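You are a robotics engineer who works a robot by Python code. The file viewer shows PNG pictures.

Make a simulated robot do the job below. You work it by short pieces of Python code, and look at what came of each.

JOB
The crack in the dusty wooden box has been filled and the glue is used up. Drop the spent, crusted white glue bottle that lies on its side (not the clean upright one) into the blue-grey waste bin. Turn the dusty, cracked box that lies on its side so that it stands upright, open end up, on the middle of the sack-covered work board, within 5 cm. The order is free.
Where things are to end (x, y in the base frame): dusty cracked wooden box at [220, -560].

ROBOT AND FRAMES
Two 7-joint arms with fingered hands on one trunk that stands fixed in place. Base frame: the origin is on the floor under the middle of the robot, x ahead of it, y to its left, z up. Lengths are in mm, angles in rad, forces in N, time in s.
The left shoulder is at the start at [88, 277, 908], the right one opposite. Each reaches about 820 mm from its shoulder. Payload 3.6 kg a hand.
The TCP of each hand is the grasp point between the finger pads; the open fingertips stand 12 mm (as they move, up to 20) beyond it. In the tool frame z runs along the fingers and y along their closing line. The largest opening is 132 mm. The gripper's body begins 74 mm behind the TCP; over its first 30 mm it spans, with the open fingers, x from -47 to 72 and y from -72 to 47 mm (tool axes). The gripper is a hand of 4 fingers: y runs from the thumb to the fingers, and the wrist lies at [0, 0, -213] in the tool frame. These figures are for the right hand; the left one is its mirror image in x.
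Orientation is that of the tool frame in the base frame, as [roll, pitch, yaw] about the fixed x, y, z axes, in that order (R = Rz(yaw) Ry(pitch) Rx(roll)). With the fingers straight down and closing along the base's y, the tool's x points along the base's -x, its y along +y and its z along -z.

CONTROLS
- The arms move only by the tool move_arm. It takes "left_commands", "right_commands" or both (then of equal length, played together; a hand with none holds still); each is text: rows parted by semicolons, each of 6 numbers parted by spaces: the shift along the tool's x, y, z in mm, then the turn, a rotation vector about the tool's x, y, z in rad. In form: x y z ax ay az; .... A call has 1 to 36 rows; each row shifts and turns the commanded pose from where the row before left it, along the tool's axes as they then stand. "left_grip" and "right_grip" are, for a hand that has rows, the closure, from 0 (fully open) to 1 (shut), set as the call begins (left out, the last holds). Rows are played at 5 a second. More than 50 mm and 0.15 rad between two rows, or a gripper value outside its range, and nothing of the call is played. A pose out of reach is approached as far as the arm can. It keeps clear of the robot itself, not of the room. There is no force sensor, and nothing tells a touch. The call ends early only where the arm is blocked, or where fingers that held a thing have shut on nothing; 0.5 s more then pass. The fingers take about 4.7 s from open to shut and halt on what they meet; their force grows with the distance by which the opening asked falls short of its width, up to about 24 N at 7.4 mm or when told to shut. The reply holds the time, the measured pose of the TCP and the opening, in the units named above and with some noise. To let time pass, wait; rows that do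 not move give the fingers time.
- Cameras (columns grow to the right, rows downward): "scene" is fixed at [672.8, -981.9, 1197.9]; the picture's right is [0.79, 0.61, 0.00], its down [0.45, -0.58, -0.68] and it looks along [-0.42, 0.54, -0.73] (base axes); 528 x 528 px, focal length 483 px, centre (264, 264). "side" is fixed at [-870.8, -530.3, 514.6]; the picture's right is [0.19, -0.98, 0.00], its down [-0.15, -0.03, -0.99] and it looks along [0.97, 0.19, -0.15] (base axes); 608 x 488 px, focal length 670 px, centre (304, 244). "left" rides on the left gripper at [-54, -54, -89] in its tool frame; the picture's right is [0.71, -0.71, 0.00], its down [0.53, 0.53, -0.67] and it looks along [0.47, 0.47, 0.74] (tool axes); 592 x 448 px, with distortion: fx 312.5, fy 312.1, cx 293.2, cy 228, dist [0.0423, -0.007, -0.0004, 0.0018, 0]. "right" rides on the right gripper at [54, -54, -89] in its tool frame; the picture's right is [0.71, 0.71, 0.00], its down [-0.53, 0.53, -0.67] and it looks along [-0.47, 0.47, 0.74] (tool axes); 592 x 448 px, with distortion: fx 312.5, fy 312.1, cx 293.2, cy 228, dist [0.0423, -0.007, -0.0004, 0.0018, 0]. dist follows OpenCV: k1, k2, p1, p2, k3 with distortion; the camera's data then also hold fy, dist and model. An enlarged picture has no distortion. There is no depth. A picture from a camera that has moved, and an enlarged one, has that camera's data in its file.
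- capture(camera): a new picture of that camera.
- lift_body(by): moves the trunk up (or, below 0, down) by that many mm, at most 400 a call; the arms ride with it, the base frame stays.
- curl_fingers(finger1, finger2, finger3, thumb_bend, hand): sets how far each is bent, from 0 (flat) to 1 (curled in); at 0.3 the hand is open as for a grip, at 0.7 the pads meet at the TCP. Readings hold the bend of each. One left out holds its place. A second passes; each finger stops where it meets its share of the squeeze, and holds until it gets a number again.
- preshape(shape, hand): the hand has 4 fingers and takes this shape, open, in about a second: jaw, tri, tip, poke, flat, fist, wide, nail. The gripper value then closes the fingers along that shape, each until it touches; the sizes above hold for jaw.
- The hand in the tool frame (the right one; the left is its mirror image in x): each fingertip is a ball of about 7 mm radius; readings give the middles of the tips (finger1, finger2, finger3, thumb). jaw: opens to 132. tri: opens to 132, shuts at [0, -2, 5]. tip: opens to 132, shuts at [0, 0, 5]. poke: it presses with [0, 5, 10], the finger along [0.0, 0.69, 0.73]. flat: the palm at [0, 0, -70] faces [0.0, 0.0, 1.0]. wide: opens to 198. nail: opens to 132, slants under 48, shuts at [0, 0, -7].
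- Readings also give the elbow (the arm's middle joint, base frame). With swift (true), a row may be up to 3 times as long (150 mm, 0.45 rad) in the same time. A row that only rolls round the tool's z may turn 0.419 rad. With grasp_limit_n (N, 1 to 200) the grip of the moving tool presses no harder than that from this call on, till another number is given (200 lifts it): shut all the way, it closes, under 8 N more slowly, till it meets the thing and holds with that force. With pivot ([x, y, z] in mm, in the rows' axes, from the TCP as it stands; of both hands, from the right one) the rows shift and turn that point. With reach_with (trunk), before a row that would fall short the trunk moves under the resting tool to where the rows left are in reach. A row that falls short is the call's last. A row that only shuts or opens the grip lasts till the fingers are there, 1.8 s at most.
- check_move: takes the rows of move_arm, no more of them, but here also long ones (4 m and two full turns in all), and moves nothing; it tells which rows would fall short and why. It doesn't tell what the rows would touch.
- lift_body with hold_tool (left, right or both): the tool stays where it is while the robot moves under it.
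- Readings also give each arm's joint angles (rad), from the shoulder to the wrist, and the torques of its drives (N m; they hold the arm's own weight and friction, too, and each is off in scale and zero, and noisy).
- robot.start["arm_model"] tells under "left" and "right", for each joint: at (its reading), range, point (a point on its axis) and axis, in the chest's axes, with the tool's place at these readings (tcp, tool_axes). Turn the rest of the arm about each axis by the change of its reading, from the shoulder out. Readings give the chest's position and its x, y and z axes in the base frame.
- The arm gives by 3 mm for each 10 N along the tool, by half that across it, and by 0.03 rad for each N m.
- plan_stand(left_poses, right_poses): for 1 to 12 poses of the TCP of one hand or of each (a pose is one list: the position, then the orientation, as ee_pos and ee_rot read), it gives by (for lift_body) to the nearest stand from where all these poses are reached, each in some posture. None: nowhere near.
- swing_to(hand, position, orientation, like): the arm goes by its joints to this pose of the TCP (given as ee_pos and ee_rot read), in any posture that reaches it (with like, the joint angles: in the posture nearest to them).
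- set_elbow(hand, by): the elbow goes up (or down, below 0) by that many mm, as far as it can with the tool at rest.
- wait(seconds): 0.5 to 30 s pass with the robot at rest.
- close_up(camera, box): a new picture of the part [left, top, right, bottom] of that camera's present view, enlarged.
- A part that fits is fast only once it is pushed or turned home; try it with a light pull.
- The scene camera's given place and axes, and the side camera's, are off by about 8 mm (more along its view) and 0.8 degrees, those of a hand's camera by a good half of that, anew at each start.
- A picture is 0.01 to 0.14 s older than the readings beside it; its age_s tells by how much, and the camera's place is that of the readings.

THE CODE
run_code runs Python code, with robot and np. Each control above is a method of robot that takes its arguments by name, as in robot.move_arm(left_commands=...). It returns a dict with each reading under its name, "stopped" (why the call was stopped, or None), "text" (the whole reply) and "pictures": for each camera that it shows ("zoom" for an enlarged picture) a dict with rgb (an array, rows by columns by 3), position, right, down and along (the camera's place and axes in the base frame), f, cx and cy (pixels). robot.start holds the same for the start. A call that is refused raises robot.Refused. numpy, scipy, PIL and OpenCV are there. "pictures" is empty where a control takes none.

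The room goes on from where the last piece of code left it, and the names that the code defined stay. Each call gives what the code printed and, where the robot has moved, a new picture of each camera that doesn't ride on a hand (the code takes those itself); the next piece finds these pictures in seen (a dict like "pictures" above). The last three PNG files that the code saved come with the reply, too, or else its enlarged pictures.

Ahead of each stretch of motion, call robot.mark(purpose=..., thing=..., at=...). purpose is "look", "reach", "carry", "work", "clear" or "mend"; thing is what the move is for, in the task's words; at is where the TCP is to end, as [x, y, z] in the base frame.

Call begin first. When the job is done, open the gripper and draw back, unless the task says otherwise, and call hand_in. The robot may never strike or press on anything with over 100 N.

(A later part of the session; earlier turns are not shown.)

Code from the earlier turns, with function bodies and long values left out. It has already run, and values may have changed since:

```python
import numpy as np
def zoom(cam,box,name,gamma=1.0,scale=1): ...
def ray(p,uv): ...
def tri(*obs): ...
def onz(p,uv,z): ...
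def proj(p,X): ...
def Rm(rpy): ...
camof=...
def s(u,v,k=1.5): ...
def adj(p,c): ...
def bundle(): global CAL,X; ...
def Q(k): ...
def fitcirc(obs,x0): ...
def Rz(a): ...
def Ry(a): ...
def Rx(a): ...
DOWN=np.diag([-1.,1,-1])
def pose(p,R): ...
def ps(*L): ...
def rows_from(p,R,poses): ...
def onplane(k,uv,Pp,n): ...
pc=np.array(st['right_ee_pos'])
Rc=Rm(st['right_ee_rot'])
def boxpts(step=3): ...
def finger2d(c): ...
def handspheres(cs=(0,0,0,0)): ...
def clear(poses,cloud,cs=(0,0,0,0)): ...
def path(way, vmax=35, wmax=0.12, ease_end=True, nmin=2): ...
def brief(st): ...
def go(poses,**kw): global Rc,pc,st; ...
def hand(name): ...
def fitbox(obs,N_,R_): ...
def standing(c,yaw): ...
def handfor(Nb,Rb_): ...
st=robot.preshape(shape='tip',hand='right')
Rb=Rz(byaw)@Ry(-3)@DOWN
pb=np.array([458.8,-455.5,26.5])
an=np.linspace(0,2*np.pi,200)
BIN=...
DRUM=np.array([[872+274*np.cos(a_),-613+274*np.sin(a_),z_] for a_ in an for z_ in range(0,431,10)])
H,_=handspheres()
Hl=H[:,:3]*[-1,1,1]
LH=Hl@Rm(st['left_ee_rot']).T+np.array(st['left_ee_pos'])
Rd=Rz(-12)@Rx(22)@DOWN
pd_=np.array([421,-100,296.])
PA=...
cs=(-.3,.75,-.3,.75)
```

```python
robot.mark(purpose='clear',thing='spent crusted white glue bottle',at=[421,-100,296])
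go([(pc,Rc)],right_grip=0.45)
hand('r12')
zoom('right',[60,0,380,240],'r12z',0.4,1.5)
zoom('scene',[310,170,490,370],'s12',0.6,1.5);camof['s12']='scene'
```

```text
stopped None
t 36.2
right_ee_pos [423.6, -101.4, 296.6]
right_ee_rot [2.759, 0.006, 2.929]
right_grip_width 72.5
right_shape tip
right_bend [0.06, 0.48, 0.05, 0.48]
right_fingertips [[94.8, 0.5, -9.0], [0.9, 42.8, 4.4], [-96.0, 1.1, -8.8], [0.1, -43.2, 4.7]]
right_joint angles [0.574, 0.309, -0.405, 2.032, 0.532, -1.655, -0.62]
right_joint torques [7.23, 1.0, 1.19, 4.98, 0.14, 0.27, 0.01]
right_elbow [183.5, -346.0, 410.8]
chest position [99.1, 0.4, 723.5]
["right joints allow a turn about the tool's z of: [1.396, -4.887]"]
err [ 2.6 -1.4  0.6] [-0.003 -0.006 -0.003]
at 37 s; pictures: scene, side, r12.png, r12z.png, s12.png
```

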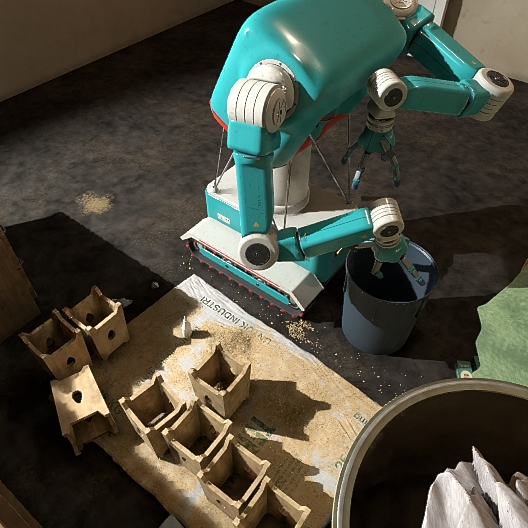

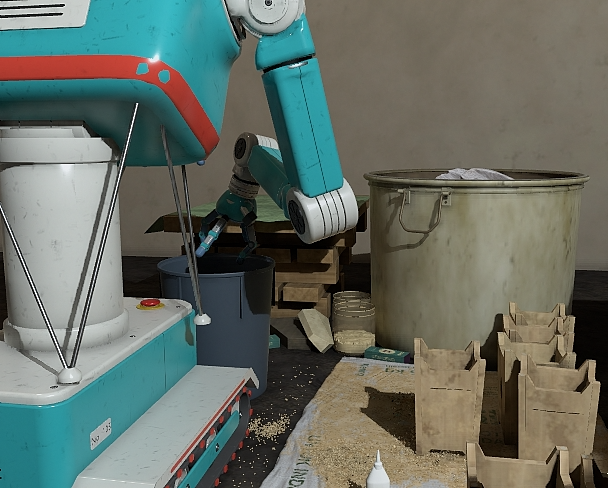

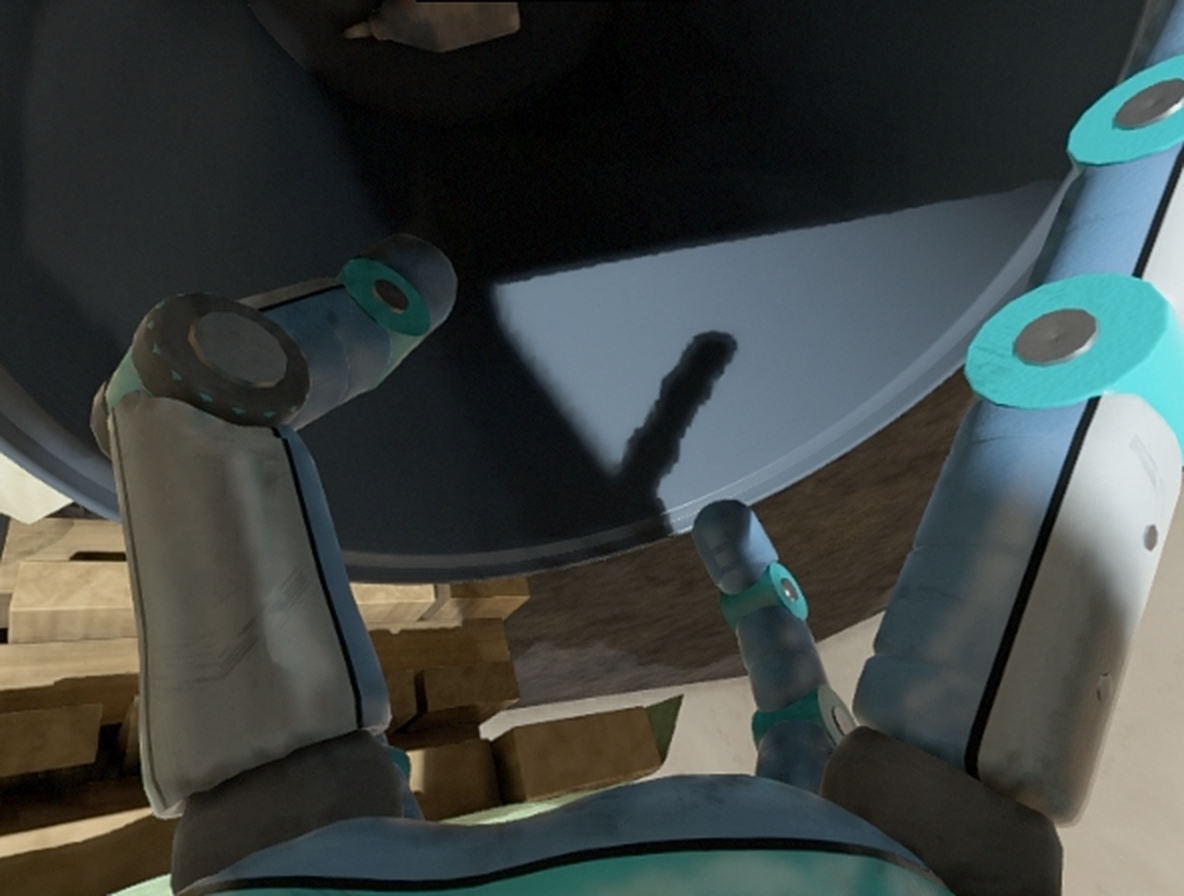

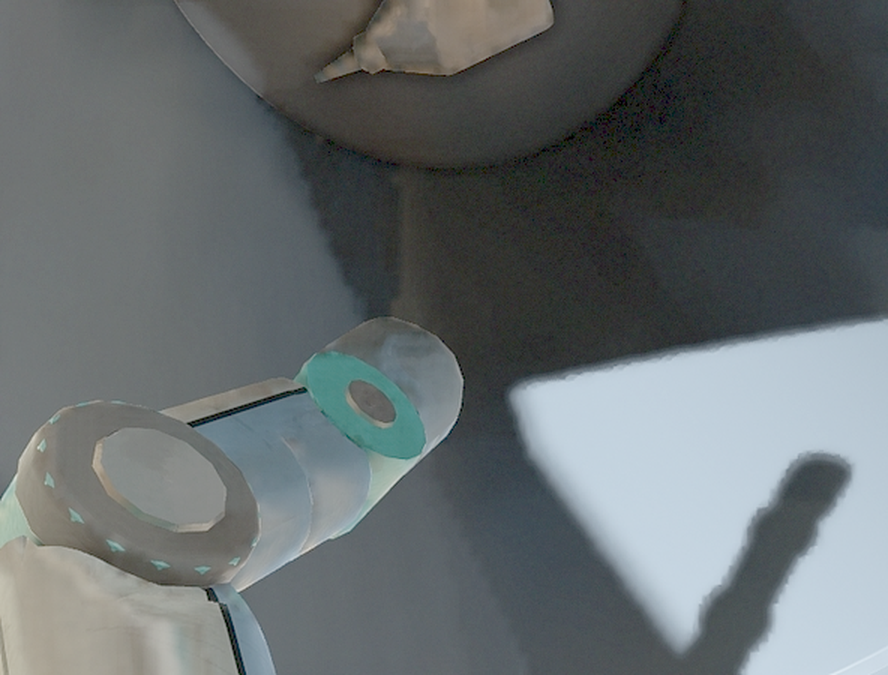

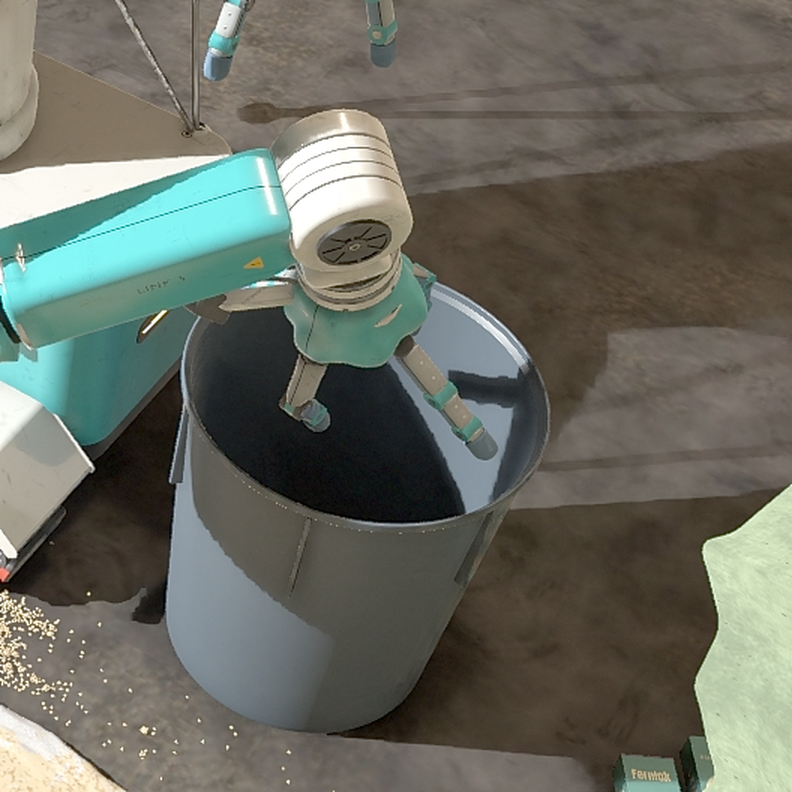

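```python
PA=path([(pc,Rc),(pc+[0,-25,48],Rc),(np.array([425,-185,385.]),Rz(-12)@Rx(24)@DOWN)],vmax=25)
chk=robot.check_move(right_commands=rows_from(pc,Rc,PA))['text'];print(chk)
print(clear(PA,BIN,(-.4,0,-.4,0)),clear(PA,LH,(-.4,0,-.4,0)))
if chk.startswith('every'):
    robot.mark(purpose='clear',thing='spent crusted white glue bottle',at=[425,-185,385])
    go(PA,right_grip=0)
zoom('scene',[170,325,275,430],'s13',0.8,1.5);camof['s13']='scene'
zoom('side',[340,310,490,460],'t13',0.8,1.5);camof['t13']='side'
zoom('scene',[10,270,270,528],'f2',0.7,1.5)
```

```text
every row is in reach
right fingertips at the last pose, as now bent (base frame): [[331.0, -168.0, 393.0], [433.0, -144.0, 399.0], [517.0, -208.0, 395.0], [416.0, -221.0, 364.0]]
[(22, 'th'), (22, 'th'), (31, 'th'), (45, 'th'), (59, 'th'), (71, 'th'), (79, 'th'), (83, 'th')] [(79, 'wrist'), (74, 'wrist'), (74, 'wrist'), (82, 'wrist'), (96, 'wrist'), (100, 'f1'), (103, 'f1'), (106, 'f1')]
stopped None
t 42.3
right_ee_pos [424.4, -185.1, 385.6]
right_ee_rot [2.724, 0.004, 2.928]
right_grip_width 131.2
right_shape tip
right_bend [0.06, 0.3, 0.05, 0.3]
right_fingertips [[95.0, 0.4, -8.2], [-0.1, 72.6, 4.4], [-96.0, 1.1, -8.8], [0.2, -73.2, 4.9]]
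right_joint angles [0.607, 0.628, -0.216, 2.271, 0.935, -1.742, -0.496]
right_joint torques [7.38, 6.11, 2.05, 3.49, 0.09, 0.31, 0.03]
right_elbow [212.4, -436.3, 454.4]
chest position [99.2, 0.4, 723.1]
["right joints allow a turn about the tool's z of: [3.665, -2.793]"]
err [-0.6 -0.1  0.6] [-0.002 -0.004 -0.004]
at 42 s; pictures: scene, side, s13.png, t13.png, f2.png
```

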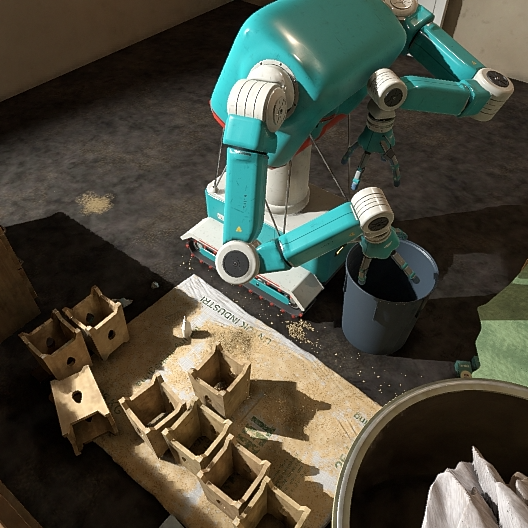

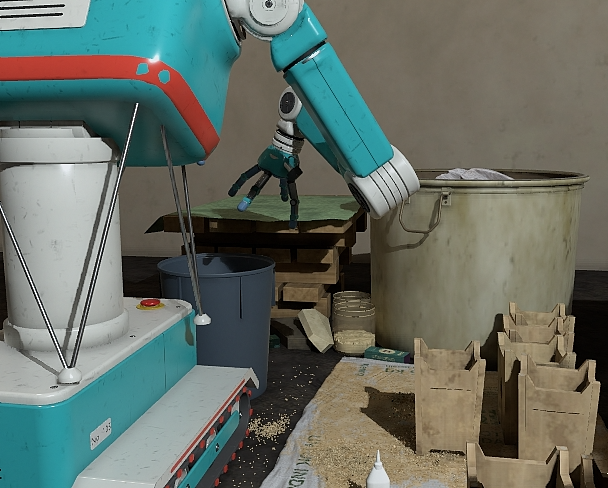

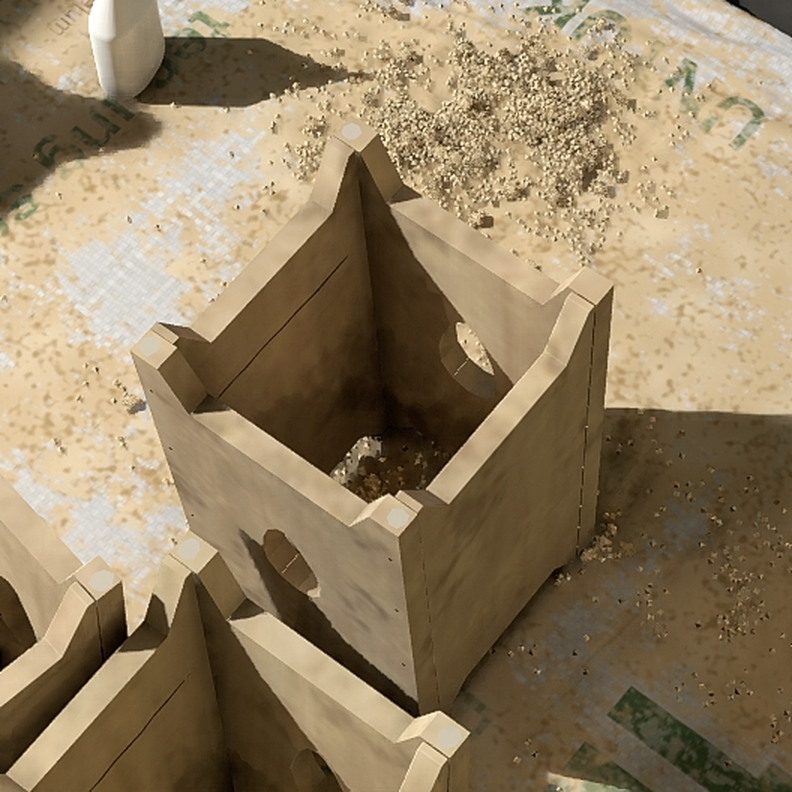

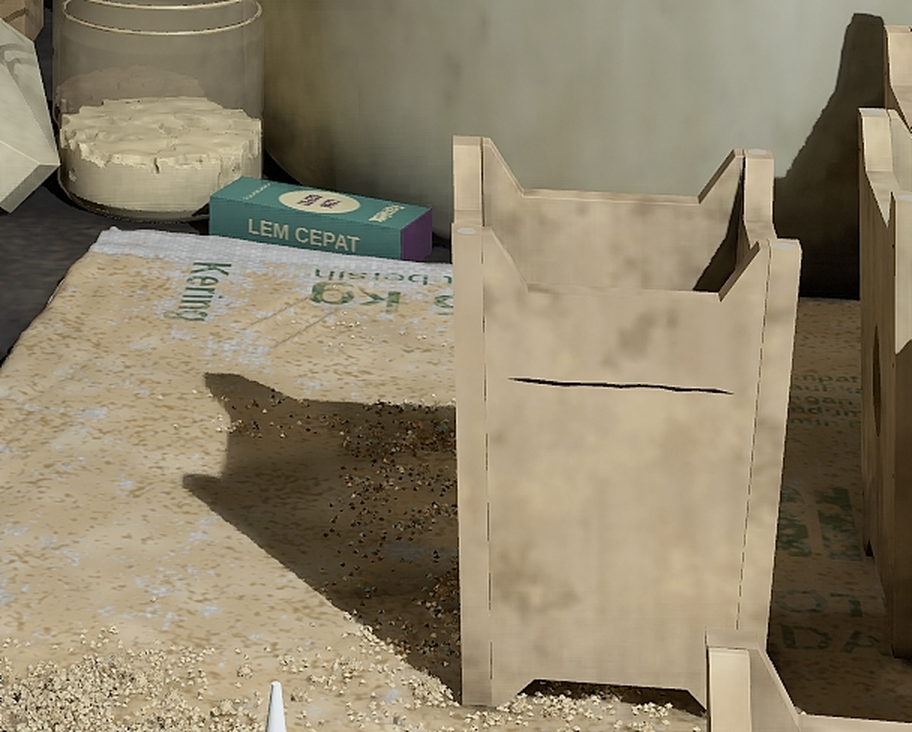

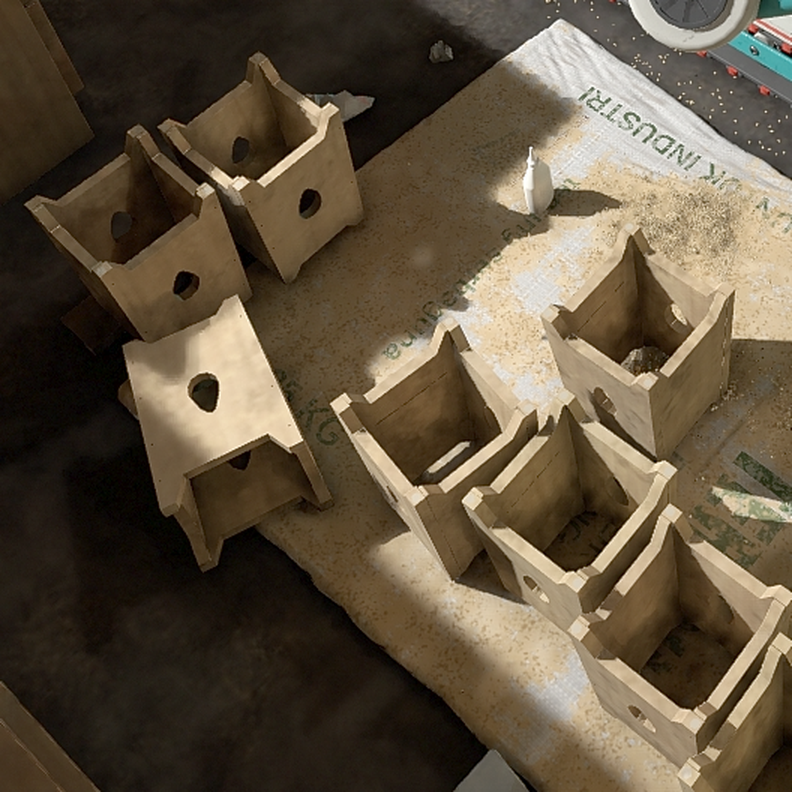

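```python
cs_=[tri((Q('s13'),s(*u1)),(Q('t13'),s(*u2))) for u1,u2 in [((354,114),(453,235)),((130,349),(801,248)),((400,537),(774,157)),((613,286),(453,136))]]
print(cs_);c=np.mean([x[0] for x in cs_],0);print(c,np.linalg.norm(c[:2]-[220,-560]))
```

```text
[(array([ 164.9, -498.3,  177.1]), [0.9, 0.9]), (array([ 168.1, -608.3,  178.2]), [0.1, 0.1]), (array([ 277.5, -605.1,  175.4]), [1.1, 1.1]), (array([ 274.6, -495.4,  177. ]), [0.4, 0.4])]
[ 221.275 -551.775  176.925] 8.323235548751482
at 42 s; pictures: none, as the robot has not moved
```

Request:
hand_in()

```text
Handed in.
```

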